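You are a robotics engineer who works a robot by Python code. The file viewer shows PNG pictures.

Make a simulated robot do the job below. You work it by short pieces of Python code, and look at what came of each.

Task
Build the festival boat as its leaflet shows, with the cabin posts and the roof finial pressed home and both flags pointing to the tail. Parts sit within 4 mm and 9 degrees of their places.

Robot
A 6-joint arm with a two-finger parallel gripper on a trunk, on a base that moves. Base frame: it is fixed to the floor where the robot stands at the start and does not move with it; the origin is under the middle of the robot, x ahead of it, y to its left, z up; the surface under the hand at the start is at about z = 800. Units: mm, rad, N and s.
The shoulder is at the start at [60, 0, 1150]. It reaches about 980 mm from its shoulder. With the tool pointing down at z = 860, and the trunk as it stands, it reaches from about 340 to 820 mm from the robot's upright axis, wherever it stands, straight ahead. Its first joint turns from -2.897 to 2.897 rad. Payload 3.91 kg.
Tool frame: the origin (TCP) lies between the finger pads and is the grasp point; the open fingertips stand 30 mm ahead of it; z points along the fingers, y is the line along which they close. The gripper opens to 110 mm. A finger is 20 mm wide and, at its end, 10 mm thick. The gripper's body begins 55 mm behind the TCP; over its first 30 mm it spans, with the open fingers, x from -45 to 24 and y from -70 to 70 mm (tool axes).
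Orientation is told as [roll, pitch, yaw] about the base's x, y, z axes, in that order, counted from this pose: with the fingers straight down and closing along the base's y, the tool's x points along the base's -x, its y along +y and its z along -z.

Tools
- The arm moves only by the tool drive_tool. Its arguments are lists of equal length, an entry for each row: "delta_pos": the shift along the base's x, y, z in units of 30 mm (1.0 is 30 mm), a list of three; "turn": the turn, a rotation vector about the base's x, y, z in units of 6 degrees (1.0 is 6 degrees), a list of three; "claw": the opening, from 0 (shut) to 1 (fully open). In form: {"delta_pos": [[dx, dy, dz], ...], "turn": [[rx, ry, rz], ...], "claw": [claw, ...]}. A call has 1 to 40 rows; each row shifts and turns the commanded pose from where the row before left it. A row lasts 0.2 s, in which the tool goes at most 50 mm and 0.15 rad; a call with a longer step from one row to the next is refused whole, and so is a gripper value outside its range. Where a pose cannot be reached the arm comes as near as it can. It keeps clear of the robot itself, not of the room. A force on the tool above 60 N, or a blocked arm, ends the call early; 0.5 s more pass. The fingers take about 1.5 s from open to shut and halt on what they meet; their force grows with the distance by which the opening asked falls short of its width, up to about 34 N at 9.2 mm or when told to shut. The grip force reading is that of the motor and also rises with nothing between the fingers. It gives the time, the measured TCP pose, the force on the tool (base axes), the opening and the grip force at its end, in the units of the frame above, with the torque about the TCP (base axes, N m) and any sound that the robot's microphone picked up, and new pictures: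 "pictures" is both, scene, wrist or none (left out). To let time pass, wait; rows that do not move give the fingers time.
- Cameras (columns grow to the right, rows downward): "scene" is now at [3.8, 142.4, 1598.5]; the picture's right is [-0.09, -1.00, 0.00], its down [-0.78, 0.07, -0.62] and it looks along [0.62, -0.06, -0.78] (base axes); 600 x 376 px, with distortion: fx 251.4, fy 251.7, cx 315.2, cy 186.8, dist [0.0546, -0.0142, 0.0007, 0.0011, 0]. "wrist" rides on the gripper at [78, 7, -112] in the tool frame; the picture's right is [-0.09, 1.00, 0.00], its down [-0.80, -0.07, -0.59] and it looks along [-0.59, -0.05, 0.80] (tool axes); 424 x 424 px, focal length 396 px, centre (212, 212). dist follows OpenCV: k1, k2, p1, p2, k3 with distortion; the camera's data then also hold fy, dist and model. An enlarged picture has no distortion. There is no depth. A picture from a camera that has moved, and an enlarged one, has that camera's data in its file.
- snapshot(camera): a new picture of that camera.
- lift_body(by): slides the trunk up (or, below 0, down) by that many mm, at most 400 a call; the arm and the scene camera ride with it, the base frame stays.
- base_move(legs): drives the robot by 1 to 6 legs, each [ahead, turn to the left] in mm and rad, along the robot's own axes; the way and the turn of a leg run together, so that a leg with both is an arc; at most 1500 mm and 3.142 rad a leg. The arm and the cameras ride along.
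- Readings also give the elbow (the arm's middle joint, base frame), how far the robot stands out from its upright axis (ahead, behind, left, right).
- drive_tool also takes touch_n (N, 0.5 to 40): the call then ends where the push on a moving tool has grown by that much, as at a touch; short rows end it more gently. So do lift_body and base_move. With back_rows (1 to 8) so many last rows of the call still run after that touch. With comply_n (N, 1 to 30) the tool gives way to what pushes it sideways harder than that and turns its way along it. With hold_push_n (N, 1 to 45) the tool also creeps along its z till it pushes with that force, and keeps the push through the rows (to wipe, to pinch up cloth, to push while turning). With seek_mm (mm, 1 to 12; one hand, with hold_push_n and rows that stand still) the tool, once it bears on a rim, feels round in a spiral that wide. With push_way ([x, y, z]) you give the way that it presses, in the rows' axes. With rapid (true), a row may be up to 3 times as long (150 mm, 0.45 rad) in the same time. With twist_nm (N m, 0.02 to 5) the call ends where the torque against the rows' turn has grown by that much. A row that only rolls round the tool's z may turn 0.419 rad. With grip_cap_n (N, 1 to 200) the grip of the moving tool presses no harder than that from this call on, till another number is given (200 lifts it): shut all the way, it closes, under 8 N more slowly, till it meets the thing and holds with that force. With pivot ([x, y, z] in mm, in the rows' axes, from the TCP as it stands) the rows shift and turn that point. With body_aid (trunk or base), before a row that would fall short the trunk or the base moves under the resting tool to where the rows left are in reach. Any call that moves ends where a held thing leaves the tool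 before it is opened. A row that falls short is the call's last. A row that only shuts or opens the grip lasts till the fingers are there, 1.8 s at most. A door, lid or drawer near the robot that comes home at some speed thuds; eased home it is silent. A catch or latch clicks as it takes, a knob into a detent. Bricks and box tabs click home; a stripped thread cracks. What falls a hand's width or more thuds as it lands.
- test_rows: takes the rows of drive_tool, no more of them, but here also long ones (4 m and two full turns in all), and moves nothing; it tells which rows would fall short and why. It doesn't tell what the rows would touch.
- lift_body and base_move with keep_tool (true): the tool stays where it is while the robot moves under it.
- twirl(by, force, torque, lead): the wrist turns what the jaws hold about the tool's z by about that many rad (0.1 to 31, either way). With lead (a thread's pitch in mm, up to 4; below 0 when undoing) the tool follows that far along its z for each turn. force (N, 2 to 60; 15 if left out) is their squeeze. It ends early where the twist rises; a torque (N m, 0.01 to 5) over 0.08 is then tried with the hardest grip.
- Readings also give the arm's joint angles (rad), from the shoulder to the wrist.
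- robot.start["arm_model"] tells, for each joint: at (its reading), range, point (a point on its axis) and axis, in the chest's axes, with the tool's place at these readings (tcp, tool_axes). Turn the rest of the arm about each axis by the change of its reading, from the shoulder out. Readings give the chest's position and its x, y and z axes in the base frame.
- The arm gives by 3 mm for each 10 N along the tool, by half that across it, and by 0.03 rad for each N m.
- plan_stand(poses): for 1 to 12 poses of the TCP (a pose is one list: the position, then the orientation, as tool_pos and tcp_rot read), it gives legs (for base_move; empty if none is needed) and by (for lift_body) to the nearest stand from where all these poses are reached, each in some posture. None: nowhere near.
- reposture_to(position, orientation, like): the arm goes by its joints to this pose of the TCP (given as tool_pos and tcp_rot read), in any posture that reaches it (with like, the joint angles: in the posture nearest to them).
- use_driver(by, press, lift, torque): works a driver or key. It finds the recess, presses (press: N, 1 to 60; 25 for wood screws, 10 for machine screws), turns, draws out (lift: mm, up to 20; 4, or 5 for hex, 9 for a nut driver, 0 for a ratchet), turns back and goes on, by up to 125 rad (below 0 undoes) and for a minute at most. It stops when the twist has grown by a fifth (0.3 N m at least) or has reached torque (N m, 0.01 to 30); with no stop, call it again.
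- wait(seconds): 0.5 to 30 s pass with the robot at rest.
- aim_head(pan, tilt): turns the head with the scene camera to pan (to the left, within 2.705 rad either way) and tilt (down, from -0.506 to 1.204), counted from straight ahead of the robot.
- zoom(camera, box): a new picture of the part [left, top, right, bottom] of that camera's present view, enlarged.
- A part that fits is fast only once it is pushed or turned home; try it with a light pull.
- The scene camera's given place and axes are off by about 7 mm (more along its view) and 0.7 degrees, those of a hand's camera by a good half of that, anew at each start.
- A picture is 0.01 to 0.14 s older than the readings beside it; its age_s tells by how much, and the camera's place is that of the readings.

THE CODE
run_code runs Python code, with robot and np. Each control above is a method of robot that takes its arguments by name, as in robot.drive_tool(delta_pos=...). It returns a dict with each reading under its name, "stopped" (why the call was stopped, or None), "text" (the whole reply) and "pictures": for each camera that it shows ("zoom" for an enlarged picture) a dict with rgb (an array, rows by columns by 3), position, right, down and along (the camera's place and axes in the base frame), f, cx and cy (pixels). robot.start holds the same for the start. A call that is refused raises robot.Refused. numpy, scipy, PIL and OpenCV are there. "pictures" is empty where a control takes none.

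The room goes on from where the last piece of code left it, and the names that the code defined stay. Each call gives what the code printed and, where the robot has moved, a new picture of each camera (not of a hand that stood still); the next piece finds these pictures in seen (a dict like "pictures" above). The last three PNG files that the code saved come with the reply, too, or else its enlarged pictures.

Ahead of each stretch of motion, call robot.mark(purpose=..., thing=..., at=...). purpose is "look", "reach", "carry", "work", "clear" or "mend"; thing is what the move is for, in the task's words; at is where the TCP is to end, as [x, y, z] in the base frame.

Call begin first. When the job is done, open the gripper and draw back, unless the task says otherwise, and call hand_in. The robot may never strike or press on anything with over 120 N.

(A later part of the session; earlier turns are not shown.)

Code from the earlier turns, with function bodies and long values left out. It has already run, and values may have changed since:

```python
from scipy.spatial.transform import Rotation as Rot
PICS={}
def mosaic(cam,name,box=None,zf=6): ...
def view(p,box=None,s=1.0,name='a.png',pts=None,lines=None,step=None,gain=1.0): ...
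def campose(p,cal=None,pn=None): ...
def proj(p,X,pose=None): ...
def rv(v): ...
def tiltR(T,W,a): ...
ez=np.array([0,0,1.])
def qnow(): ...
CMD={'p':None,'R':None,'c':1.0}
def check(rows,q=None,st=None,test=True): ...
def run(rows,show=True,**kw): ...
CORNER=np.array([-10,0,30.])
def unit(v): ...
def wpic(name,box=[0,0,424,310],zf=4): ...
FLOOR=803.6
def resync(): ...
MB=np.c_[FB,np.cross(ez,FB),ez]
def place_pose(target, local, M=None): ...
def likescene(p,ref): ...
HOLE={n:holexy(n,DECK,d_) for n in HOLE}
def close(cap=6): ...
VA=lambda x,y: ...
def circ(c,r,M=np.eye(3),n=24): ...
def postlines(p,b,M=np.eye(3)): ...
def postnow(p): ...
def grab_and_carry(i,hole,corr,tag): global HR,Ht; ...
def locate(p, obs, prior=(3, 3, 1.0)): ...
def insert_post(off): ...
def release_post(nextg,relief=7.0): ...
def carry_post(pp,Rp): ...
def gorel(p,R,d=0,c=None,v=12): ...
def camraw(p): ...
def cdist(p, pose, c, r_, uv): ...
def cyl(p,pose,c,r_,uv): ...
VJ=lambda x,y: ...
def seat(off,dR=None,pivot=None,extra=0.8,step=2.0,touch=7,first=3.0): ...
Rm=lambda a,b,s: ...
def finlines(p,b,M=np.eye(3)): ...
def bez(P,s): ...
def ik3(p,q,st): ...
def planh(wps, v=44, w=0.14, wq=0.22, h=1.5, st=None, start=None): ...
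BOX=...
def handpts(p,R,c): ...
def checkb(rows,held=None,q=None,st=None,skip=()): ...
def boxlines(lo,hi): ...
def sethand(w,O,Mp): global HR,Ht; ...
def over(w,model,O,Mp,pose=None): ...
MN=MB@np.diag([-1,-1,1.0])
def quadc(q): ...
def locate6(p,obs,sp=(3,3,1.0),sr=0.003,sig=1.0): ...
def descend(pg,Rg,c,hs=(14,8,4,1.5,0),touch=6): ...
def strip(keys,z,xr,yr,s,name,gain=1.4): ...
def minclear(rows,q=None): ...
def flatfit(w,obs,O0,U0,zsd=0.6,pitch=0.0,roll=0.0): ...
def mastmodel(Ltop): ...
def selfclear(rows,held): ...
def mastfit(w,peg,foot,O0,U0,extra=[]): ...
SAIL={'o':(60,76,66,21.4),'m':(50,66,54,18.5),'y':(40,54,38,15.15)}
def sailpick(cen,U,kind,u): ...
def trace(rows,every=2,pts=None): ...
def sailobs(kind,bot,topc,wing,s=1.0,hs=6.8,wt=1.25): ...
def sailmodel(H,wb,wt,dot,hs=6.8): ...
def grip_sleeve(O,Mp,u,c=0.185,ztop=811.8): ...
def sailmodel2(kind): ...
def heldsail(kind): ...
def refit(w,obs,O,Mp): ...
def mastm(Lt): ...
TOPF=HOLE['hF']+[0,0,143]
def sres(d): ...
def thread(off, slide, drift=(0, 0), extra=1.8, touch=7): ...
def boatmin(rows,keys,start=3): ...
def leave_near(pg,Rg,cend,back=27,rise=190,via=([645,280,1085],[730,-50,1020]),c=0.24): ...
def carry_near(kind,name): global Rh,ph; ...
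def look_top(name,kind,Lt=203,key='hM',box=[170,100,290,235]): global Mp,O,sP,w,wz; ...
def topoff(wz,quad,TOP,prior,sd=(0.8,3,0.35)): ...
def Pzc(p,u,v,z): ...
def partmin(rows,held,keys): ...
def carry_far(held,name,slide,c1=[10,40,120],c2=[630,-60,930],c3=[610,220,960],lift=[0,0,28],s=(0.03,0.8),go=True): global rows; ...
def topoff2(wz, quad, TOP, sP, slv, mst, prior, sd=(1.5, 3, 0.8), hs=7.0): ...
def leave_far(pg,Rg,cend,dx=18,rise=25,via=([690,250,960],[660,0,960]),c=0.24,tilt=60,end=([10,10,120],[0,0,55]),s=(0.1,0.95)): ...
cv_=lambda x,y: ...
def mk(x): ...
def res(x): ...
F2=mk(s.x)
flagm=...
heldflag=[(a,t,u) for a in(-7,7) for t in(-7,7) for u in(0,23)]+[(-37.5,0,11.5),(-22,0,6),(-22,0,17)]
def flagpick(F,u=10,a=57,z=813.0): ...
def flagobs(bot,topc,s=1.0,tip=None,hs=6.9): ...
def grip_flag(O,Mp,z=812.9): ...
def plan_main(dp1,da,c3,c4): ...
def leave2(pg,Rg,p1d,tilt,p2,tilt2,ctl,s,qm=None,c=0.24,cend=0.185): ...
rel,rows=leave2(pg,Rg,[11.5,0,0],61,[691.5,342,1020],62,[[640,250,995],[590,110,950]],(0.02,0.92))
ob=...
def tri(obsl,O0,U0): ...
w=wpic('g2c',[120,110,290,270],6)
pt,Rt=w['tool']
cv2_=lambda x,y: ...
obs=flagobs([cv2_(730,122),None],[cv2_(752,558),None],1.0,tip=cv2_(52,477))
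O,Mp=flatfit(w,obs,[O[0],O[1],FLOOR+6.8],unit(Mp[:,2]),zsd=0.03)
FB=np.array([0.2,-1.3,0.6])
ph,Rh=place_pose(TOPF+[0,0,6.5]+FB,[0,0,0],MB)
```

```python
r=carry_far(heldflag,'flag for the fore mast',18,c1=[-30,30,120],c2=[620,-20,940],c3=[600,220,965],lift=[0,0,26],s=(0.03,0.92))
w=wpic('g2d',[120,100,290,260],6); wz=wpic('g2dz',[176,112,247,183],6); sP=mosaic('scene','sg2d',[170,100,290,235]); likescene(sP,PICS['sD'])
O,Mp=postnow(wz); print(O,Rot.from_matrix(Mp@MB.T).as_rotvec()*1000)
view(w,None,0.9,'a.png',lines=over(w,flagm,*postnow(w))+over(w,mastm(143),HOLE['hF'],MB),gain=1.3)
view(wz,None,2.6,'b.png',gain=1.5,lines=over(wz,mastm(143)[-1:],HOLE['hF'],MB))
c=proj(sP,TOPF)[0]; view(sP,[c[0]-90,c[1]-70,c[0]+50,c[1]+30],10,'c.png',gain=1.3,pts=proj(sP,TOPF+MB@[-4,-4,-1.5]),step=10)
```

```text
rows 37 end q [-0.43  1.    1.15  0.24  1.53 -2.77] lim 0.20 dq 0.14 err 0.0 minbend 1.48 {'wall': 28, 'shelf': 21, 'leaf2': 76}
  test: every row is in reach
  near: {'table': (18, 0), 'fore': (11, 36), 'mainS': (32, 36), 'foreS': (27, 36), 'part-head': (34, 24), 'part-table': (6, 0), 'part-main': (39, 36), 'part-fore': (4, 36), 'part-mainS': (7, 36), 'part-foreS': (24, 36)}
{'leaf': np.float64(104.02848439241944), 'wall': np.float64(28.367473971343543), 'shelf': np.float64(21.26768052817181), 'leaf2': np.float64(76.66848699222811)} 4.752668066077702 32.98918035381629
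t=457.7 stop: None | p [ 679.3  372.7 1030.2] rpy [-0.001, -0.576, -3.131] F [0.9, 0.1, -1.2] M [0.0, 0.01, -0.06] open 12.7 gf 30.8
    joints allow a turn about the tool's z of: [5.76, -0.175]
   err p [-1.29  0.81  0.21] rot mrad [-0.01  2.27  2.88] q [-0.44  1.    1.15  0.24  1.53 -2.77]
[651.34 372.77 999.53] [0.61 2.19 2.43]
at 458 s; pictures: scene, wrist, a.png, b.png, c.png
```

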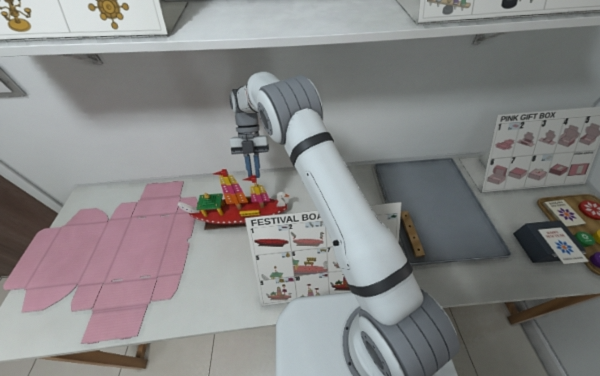

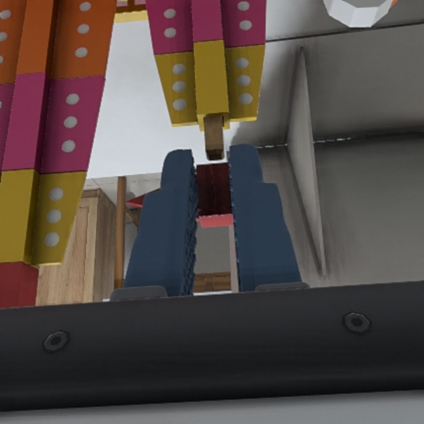

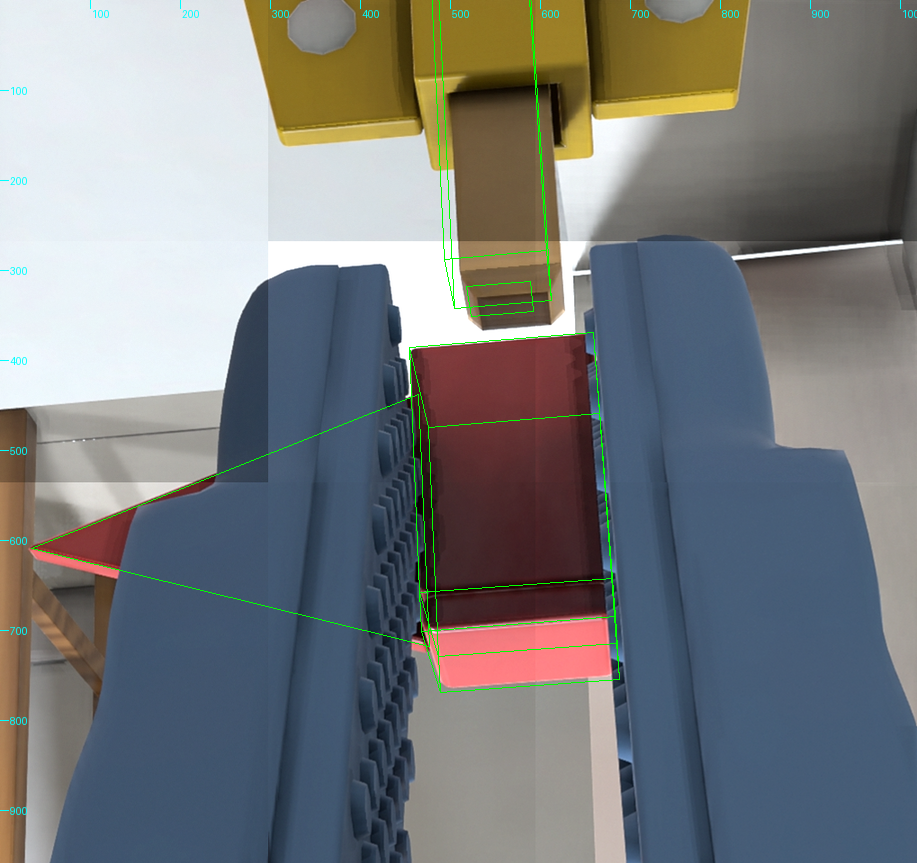

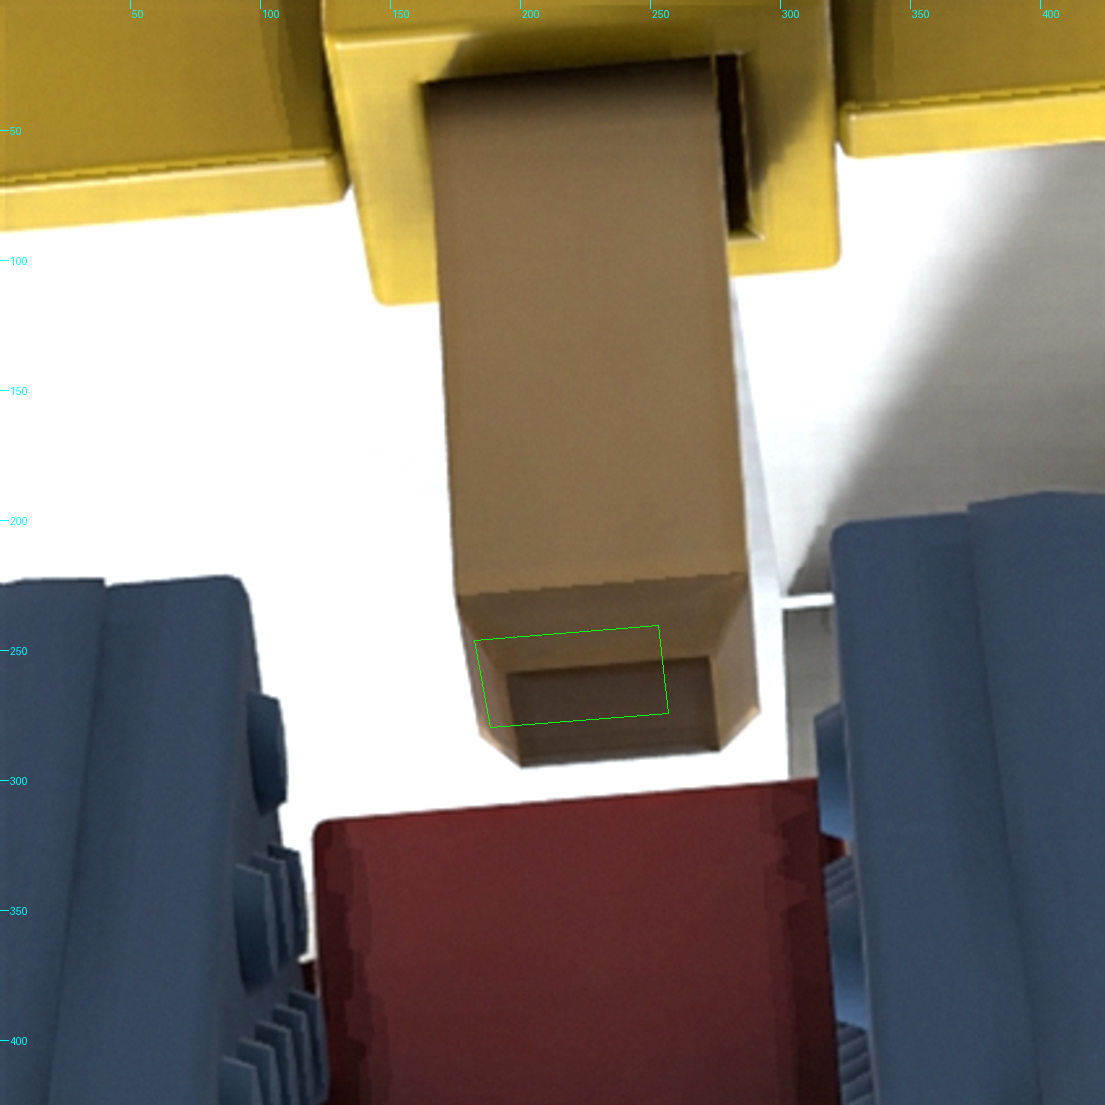

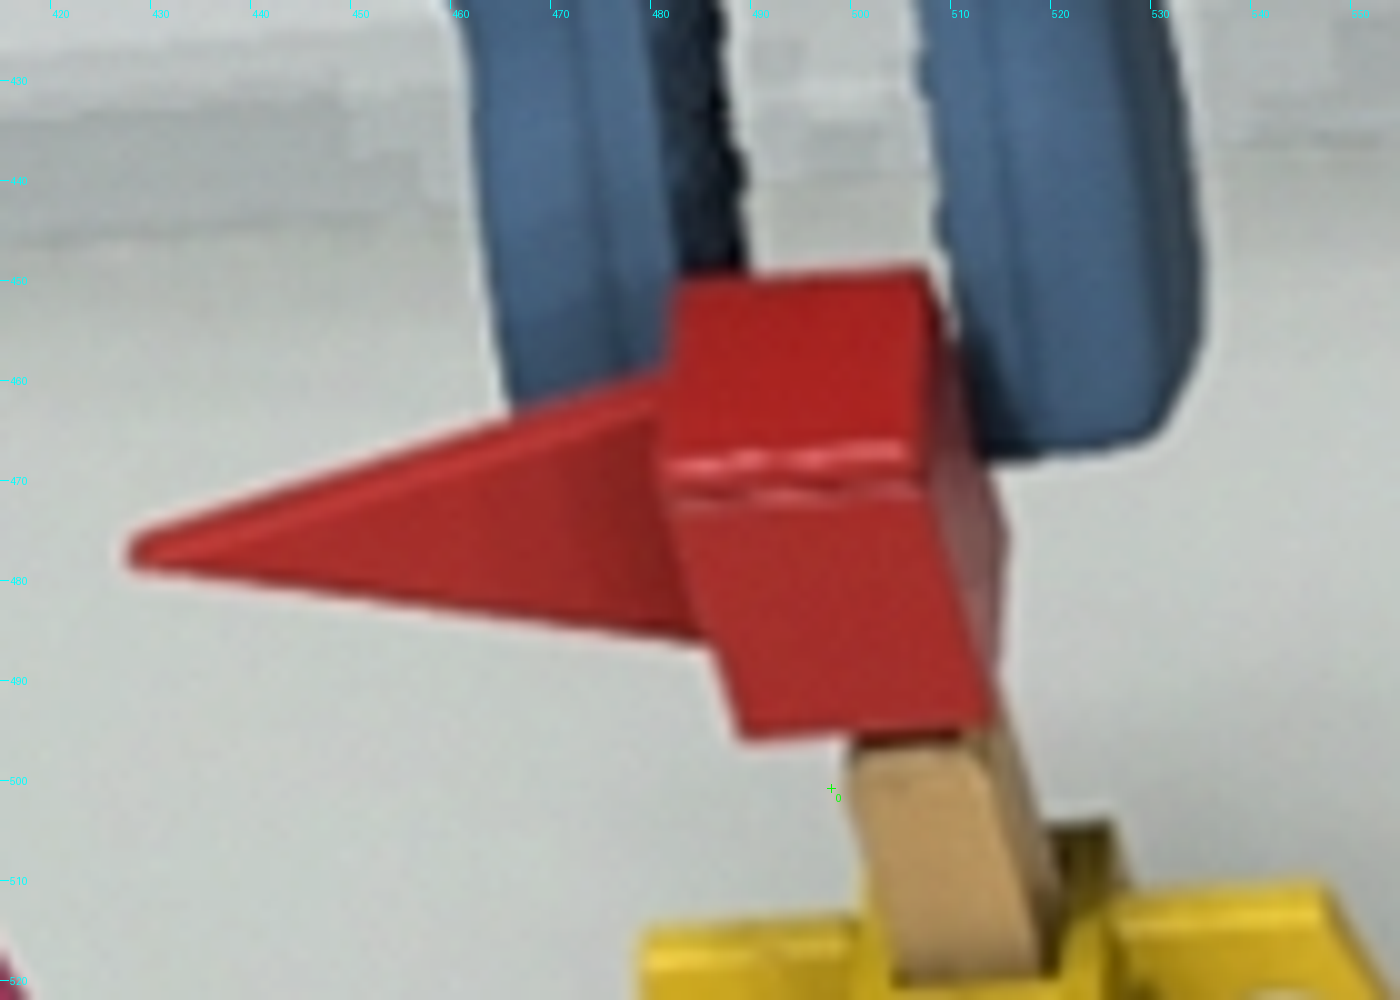

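```python
quad=[(505,673),(710,656),(719,750),(520,767)]
e=topoff2(wz,quad,TOPF,sP,[(488.9,496.3),(514.4,494.8)],[(499.9,500.7),(514,499.7)],np.array([0.2,1.2,-0.4]))
assert np.abs(e[:2]).max()<2.5 and 3<e[2]<8
r=thread(-e,18,drift=(0,0),extra=1.8,touch=6)
print(postnow({'state':r}))
w=wpic('g2e',[120,100,290,260],6)
view(w,None,0.9,'a.png',lines=over(w,flagm,*postnow(w)),gain=1.3)
sP=mosaic('scene','sg2e',[190,140,290,225]); likescene(sP,PICS['sD'])
view(sP,[120,130,520,430],3.5,'c.png',gain=1.3)
```

```text
shift [ 0.83  1.11 -0.7 ] res [ 0.5 -0.2  0.9  0.   0.4 -0.  -0.4] part minus top [0.01 0.95 6.23]
t=459.9 stop: None | p [ 679.6  372.2 1004.8] rpy [-0.005, -0.578, -3.131] F [0.8, 0.3, 6.2] M [0.01, 0.14, 0.0] open 12.7 gf 30.9
    joints allow a turn about the tool's z of: [5.76, -0.175]
   err p [-0.98  1.26  0.83] rot mrad [3.33 4.3  0.7 ] q [-0.43  1.03  1.15  0.24  1.5  -2.78]
   moved [ -0.06  -0.74 -25.24] wanted -24.226498566877922
(array([651.28, 371.77, 974.57]), array([[ 0.01,  1.  ,  0.  ],
       [-1.  ,  0.01, -0.  ],
       [-0.  , -0.  ,  1.  ]]))
at 460 s; pictures: scene, wrist, a.png, c.png
```

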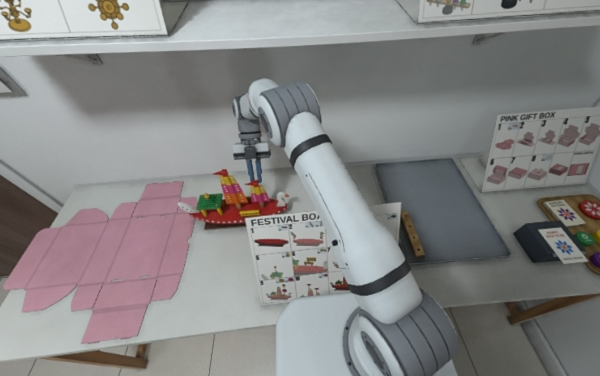

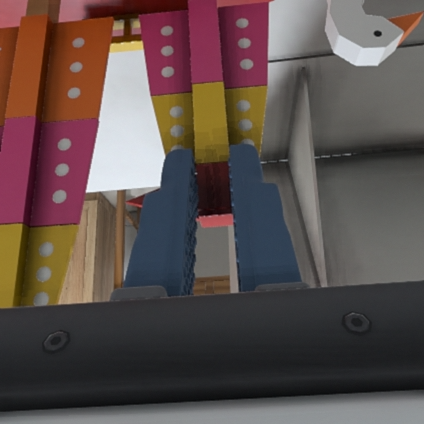

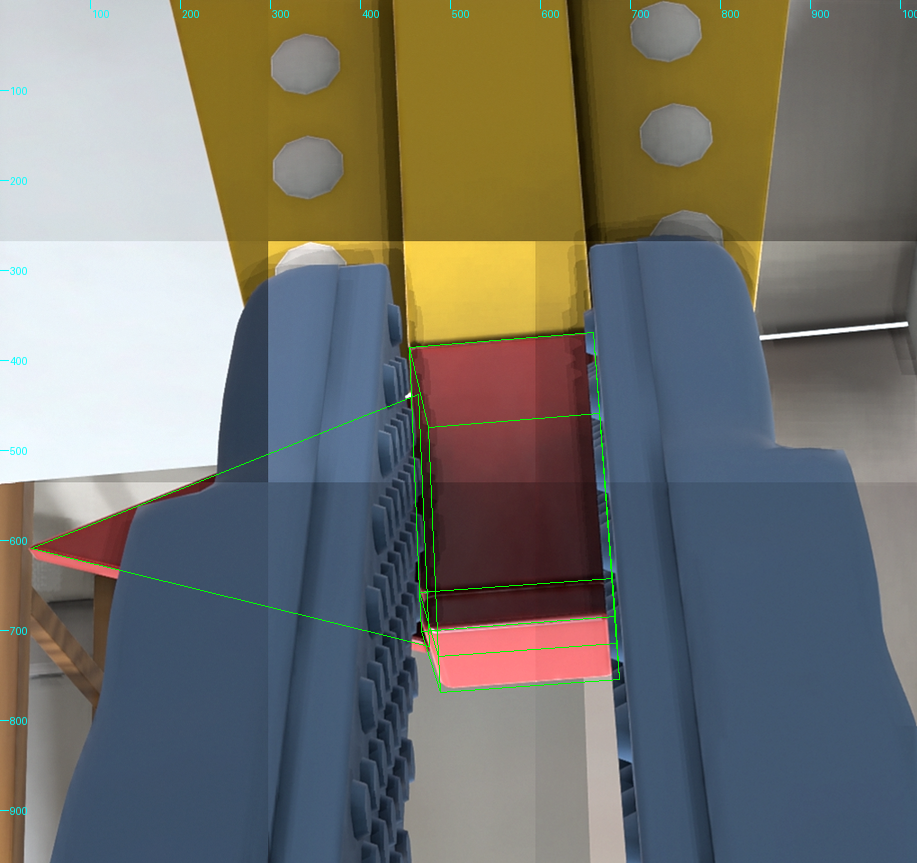

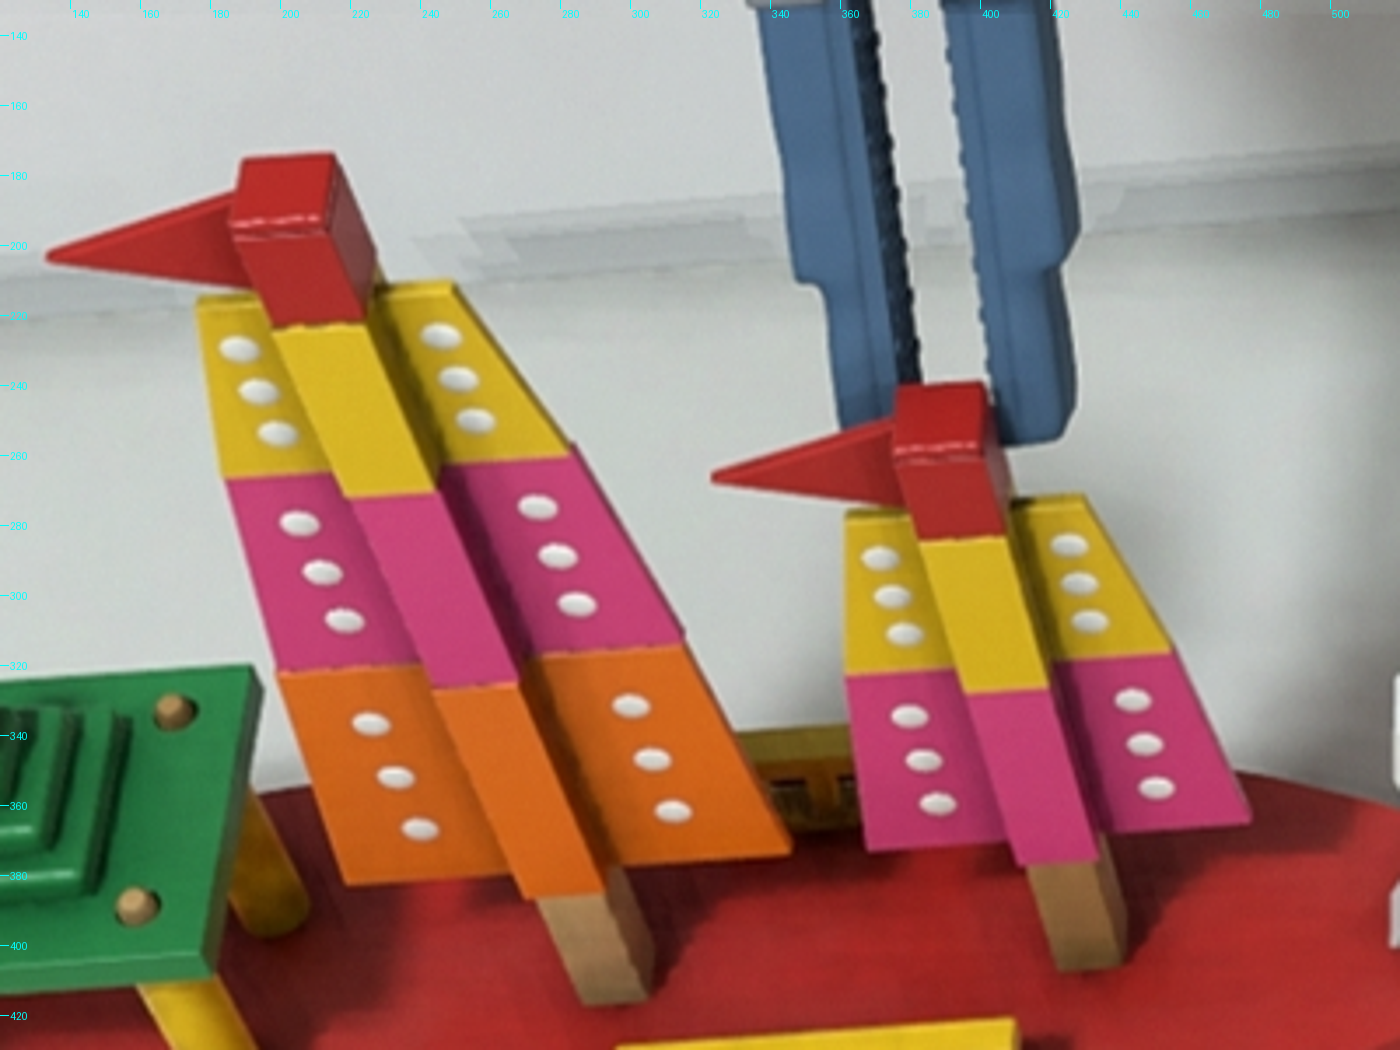

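```python
BOX['fore']=([645,365.5,849],[659.5,411,998])
pnow=CMD['p'].copy(); Rn=CMD['R']; c=0.24
rel=[(pnow+[0,0,1.5],Rn,c),(pnow+[0.7,0,1.8],Rn,c)]
s0=(rel[-1][0],Rn,c,qnow()); R1=tiltR(MB[:,1],ez,61); p1=s0[0]+[12,0,3]; pend=np.array([670.,90,960])
rows=planh([('l',p1,R1,c,None,None,7),('h',[p1+[3,-60,0],[690,230,990],pend],rv(np.array([0,0,-0.45]))@R1,c,(0.1,1.0))],start=s0,w=0.145)
rows=[(p,R,c if i<5 else 0.6) for i,(p,R,c) in enumerate(rows)]
check(rows); checkb(rows); trace(rows,1); mc=minclear(rows); bm=boatmin(rows,('fore','main','head','mainS','foreS'),start=2); print(mc,bm)
if min(mc.values())>18.5 and bm>10:
    robot.mark(purpose='clear',thing='flag on the fore mast',at=[float(x) for x in pend])
    r=run(rel+rows)
    sP=mosaic('scene','sEnd',[170,140,300,240]); likescene(sP,PICS['sD']); view(sP,None,2.0,'c.png',gain=1.3)
```

```text
rows 10 end q [ 0.06  0.88  1.61  0.21  1.13 -2.88] lim 0.12 dq 0.10 err 0.0 minbend 1.13 {'wall': 19, 'shelf': 18}
  test: every row is in reach
  near: {'main': (30, 0), 'fore': (0, 0), 'mainS': (22, 0), 'foreS': (8, 0)}
0 [ 684.  371. 1006.] [-0.53 -0.   -0.85] [ 0.23  1.49 -2.78] {'wall': 26, 'shelf': 39, 'fore': 0, 'main': 30, 'mainS': 22, 'foreS': 8} 
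1 [ 689.  370. 1008.] [-0.5  -0.   -0.86] [ 0.22  1.46 -2.78] {'wall': 22, 'shelf': 37, 'fore': 7, 'main': 33, 'mainS': 26, 'foreS': 13} 
2 [ 693.  351. 1008.] [-0.49  0.01 -0.87] [ 0.21  1.43 -2.78] {'wall': 19, 'shelf': 31, 'fore': 12, 'foreS': 16} 
3 [ 693.  310. 1004.] [-0.49  0.04 -0.87] [ 0.21  1.38 -2.8 ] {'wall': 21, 'shelf': 24, 'fore': 35, 'foreS': 17} 
4 [691. 267. 997.] [-0.48  0.07 -0.87] [ 0.21  1.32 -2.82] {'wall': 26, 'shelf': 20, 'head': 44} 
5 [687. 225. 989.] [-0.48  0.1  -0.87] [ 0.21  1.27 -2.83] {'wall': 33, 'shelf': 18, 'head': 40} 
6 [682. 183. 980.] [-0.47  0.13 -0.87] [ 0.21  1.22 -2.85] {'wall': 41, 'shelf': 18, 'head': 42} 
7 [677. 141. 971.] [-0.46  0.17 -0.87] [ 0.21  1.18 -2.86] {'shelf': 20} 
8 [672. 104. 963.] [-0.44  0.2  -0.87] [ 0.21  1.15 -2.87] {'shelf': 24} 
9 [670.  90. 960.] [-0.44  0.21 -0.87] [ 0.21  1.13 -2.88] {'shelf': 25} 
{'leaf': np.float64(150.52554812724716), 'wall': np.float64(19.700628879621036), 'shelf': np.float64(18.04835915977165), 'leaf2': np.float64(498.4506217587581)} 12.068696762868171
at 460 s; pictures: scene, wrist
```

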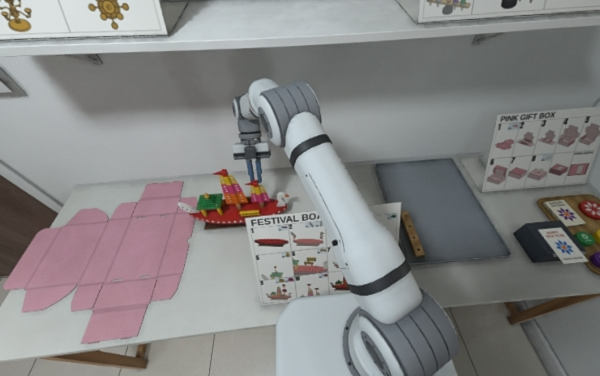

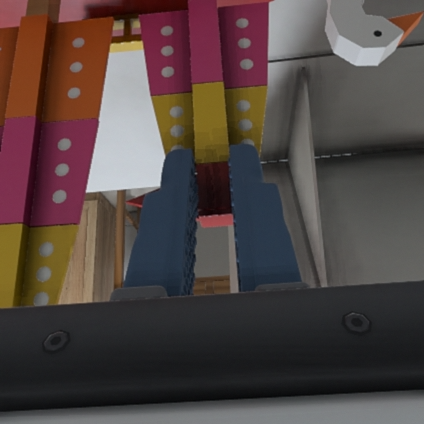

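```python
pend=np.array([655.,90,945])
rows=planh([('l',p1,R1,c,None,None,7),('h',[p1+[2,-60,-4],[688,230,980],pend],tiltR(MB[:,1],ez,54),c,(0.3,1.0))],start=s0,w=0.145)
rows=[(p,R,c if i<5 else 0.6) for i,(p,R,c) in enumerate(rows)]
check(rows); checkb(rows); trace(rows,1); mc=minclear(rows); bm=boatmin(rows,('fore','main','head','mainS','foreS'),start=2); print(mc,bm)
if min(mc.values())>19 and bm>10:
    robot.mark(purpose='clear',thing='flag on the fore mast',at=[float(x) for x in pend])
    r=run(rel+rows)
    sP=mosaic('scene','sEnd',[170,140,300,240]); likescene(sP,PICS['sD']); view(sP,None,2.0,'c.png',gain=1.3)
```

```text
rows 10 end q [-0.01  0.96  1.53  0.01  1.28 -3.13] lim -0.12 dq 0.07 err 0.0 minbend 1.28 {'wall': 19, 'shelf': 28}
  test: would fall short: row 8, 9 (row 8: joint 6 at its end (1 is at the shoulder); short by 23.0 mm and 0.035 rad; no clear posture reaches the last pose from here; it does with the tool turned by [0.209, 0.0, -0.157] rad about the base axes; with body_aid the robot looks for a place from which the rows 
  near: {'head': (25, 5), 'main': (30, 0), 'fore': (0, 0), 'mainS': (22, 0), 'foreS': (8, 0)}
0 [ 684.  371. 1006.] [-0.53 -0.   -0.85] [ 0.23  1.49 -2.78] {'wall': 26, 'shelf': 39, 'fore': 0, 'main': 30, 'mainS': 22, 'foreS': 8} 
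1 [ 690.  370. 1008.] [-0.5  -0.   -0.86] [ 0.22  1.46 -2.78] {'wall': 22, 'shelf': 37, 'fore': 7, 'main': 34, 'mainS': 26, 'foreS': 13} 
2 [ 693.  350. 1006.] [-0.51  0.   -0.86] [ 0.21  1.45 -2.78] {'wall': 19, 'shelf': 33, 'fore': 11, 'foreS': 15} 
3 [692. 308. 999.] [-0.53  0.01 -0.85] [ 0.2   1.44 -2.8 ] {'wall': 20, 'shelf': 30, 'fore': 35, 'foreS': 14} 
4 [688. 266. 990.] [-0.54 -0.   -0.84] [ 0.16  1.4  -2.86] {'wall': 23, 'shelf': 28, 'head': 37} 
5 [682. 224. 979.] [-0.55 -0.02 -0.84] [ 0.12  1.37 -2.94] {'wall': 29, 'shelf': 29, 'head': 25} 
6 [675. 183. 969.] [-0.56 -0.02 -0.83] [ 0.08  1.34 -3.  ] {'wall': 36, 'shelf': 31, 'head': 34} 
7 [666. 141. 958.] [-0.57 -0.02 -0.82] [ 0.05  1.31 -3.06] {'shelf': 35} 
8 [658. 104. 949.] [-0.58 -0.01 -0.81] [ 0.02  1.29 -3.11] {'shelf': 35} 
9 [655.  90. 945.] [-0.59 -0.   -0.81] [ 0.01  1.28 -3.13] {'shelf': 35} 
{'leaf': np.float64(172.72594226991072), 'wall': np.float64(19.251170489781202), 'shelf': np.float64(28.636383571342677), 'leaf2': np.float64(521.8498839517567)} 11.54361724821024
t=462.3 stop: None | p [669.6 163.4 960.9] rpy [0.045, -0.606, 3.12] F [0.4, 0.3, -0.6] M [-0.01, -0.01, 0.02] open 65.9 gf 0.1
    out of reach, approached as far as the arm can: row 10 (row 10: joint 6 at its end (1 is at the shoulder); short by 24.0 mm and 0.035 rad) / joints allow a turn about the tool's z of: [5.934, 0.0]
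   err p [14.6 73.4 15.9] rot mrad [-36.84 -22.07  -3.95] q [-0.14  0.96  1.47  0.06  1.32 -3.01]
at 462 s; pictures: scene, wrist, c.png
```

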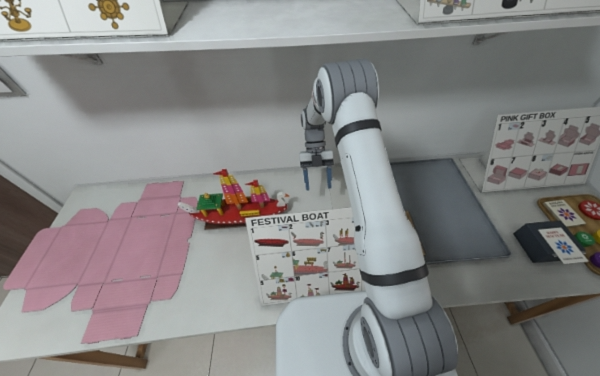

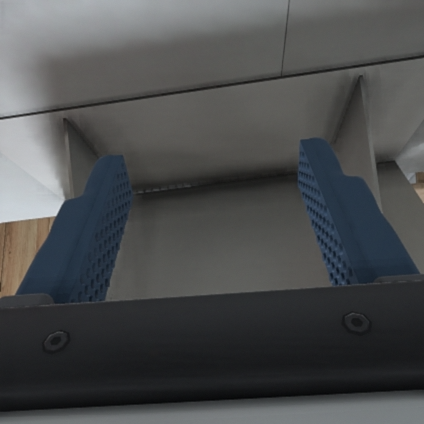

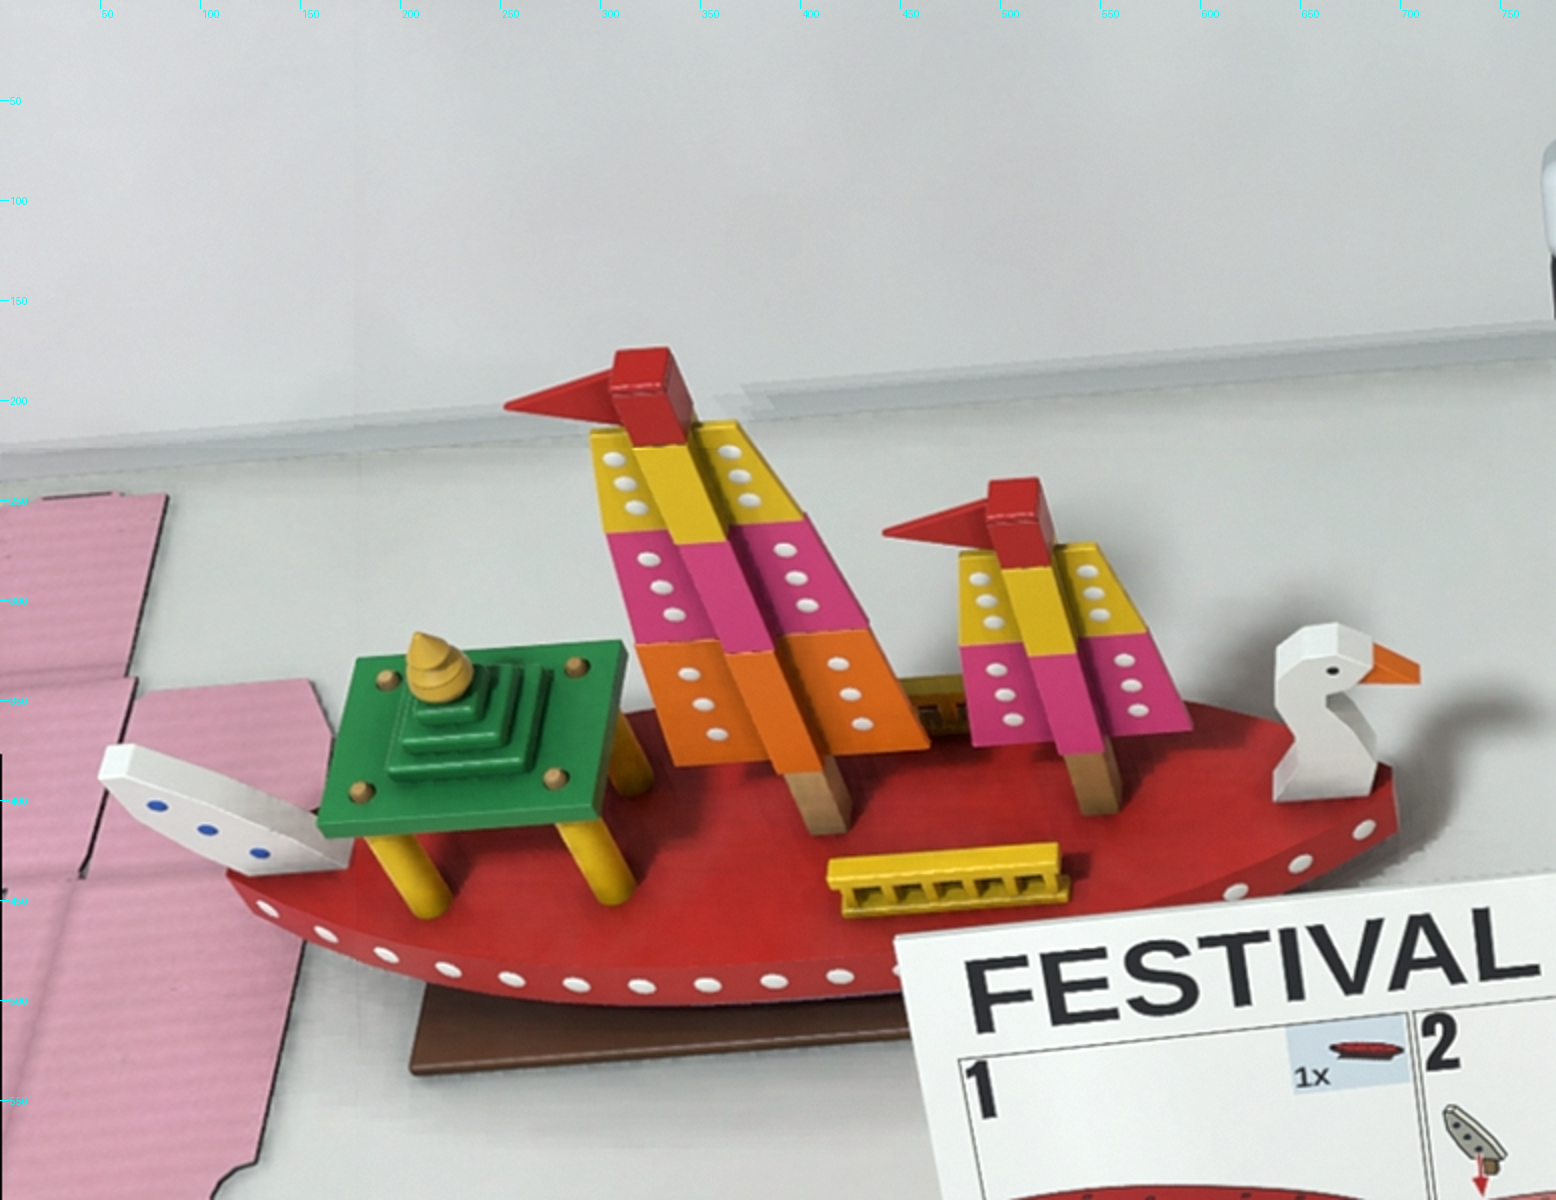

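```python
resync(); CMD['c']=0.6
pend=np.array([650.,60,945]); Re=rv(np.array([0,0,-0.45]))@tiltR(MB[:,1],ez,55)
rows=planh([('h',[pend],Re,0.6)],w=0.12)
qe=check(rows); checkb(rows); mc=minclear(rows); print(mc)
if min(mc.values())>22 and qe[5]>-2.95:
    robot.mark(purpose='clear',thing='festival boat',at=[float(x) for x in pend])
    r=run(rows)
sP=mosaic('scene','sEnd',[170,140,300,240]); likescene(sP,PICS['sD']); ps=campose(sP)
sh=np.array([0,-0.8,0])
L=[]
for key,seq in (('hM','omy'),('hF','my')):
    z=35
    for k in seq:
        L+=over(sP,sailmodel2(k)[6:8],HOLE[key]+sh+[0,0,z],MN,ps); z+=SAIL[k][0]
    L+=over(sP,flagm,HOLE[key]+sh+[0,0,z],MB,ps)
view(sP,[30,150,730,560],2.4,'c.png',gain=1.3,lines=L)
s_all=mosaic('scene','sAll',None,2); view(s_all,None,1.3,'a.png')
```

```text
rows 6 end q [ 0.12  0.93  1.6   0.2   1.2  -2.94] lim -0.00 dq 0.06 err 0.0 minbend 1.20 {'wall': 43, 'shelf': 34}
  test: every row is in reach
  near: {}
{'leaf': np.float64(141.1024252819516), 'wall': np.float64(43.66388087295434), 'shelf': np.float64(34.008767927240314), 'leaf2': np.float64(459.70434657103067)}
t=463.9 stop: None | p [651.   60.6 946.6] rpy [0.002, -0.615, 2.704] F [-0.1, 0.0, 0.6] M [0.03, 0.03, -0.04] open 65.9 gf 0.1
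    joints allow a turn about the tool's z of: [5.934, 0.0]
   err p [1.  0.6 1.6] rot mrad [0.28 4.44 5.15] q [ 0.12  0.93  1.59  0.2   1.21 -2.94]
at 464 s; pictures: scene, wrist, c.png, a.png
```

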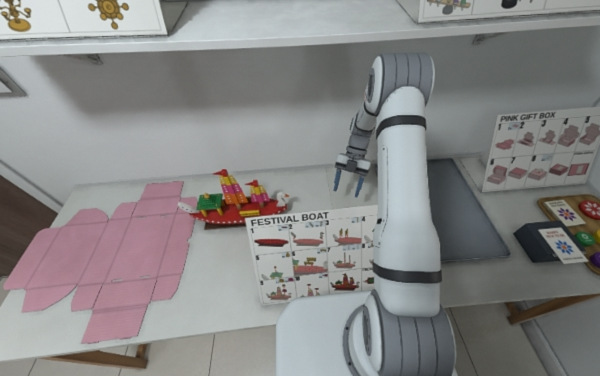

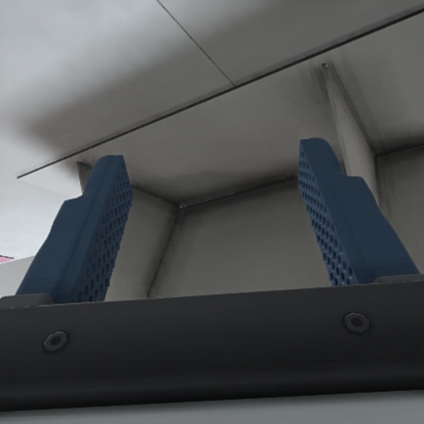

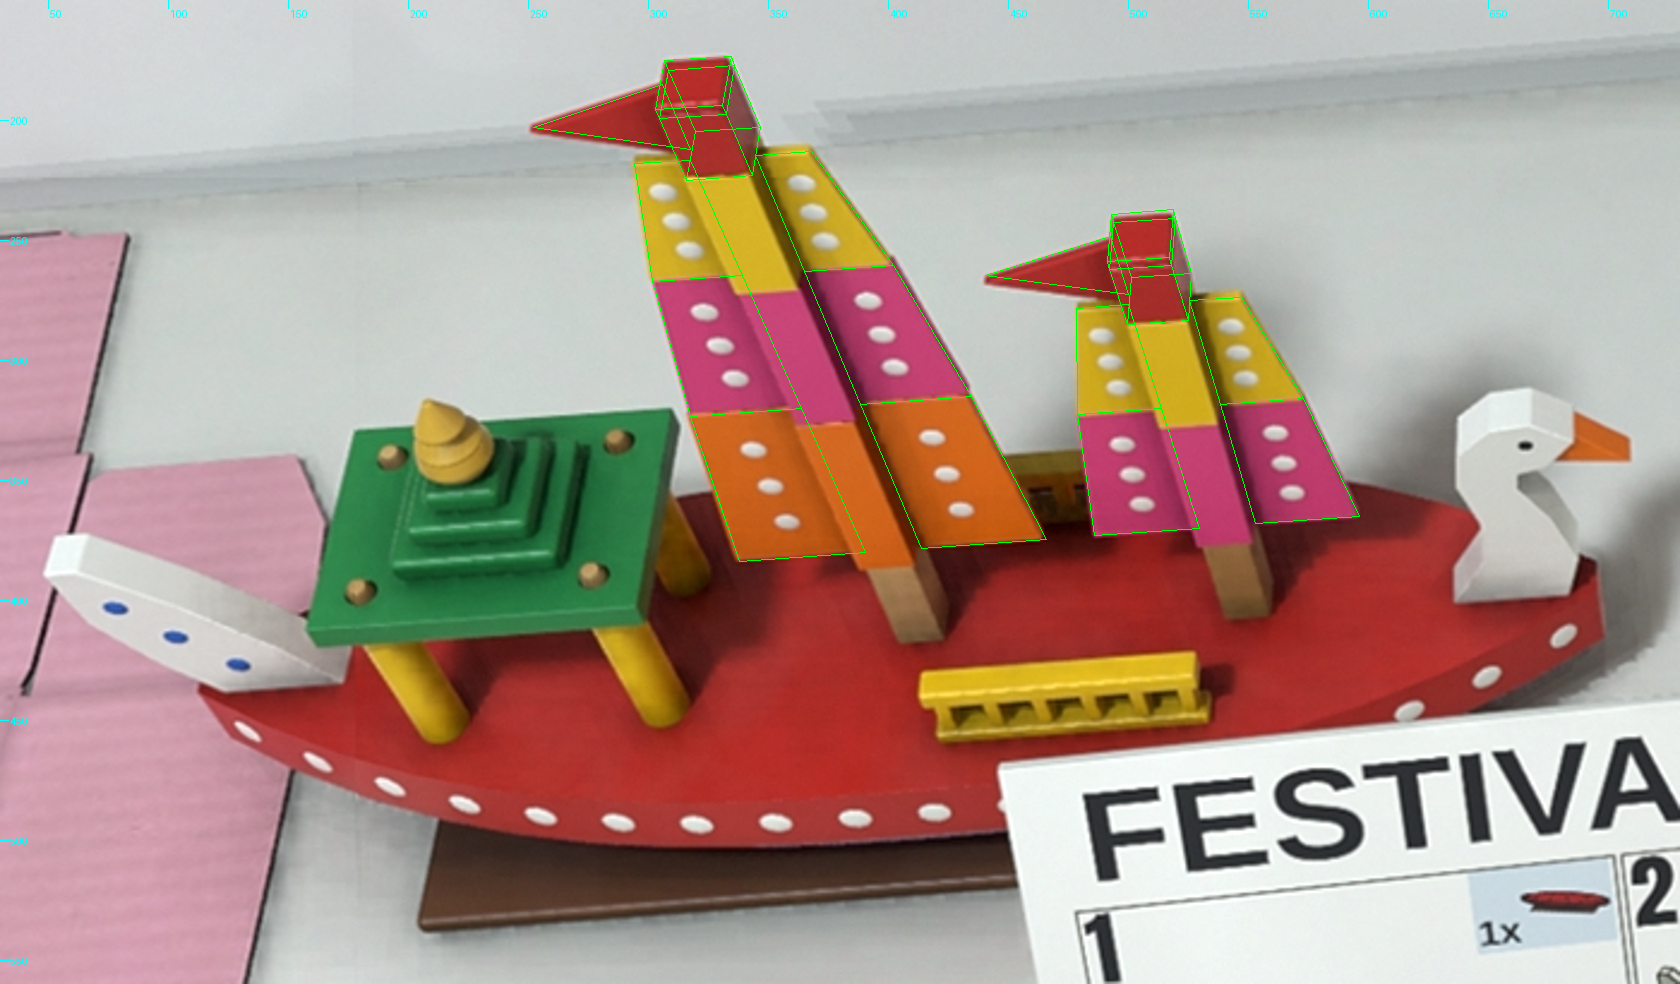

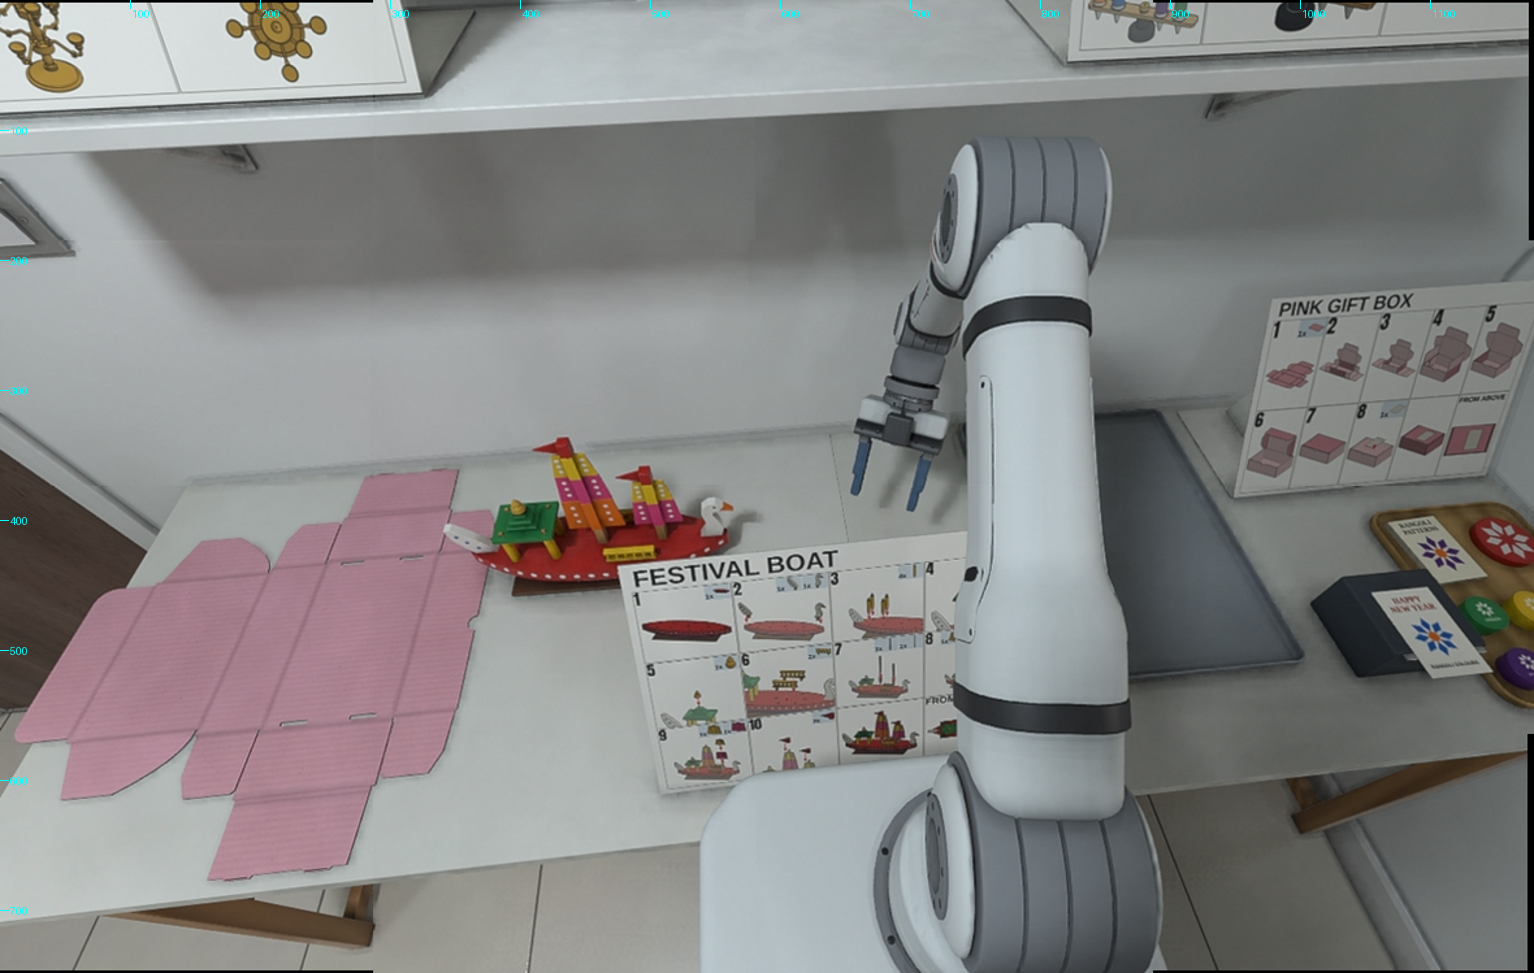

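Request:
hand_in()

```text
Handed in.
```

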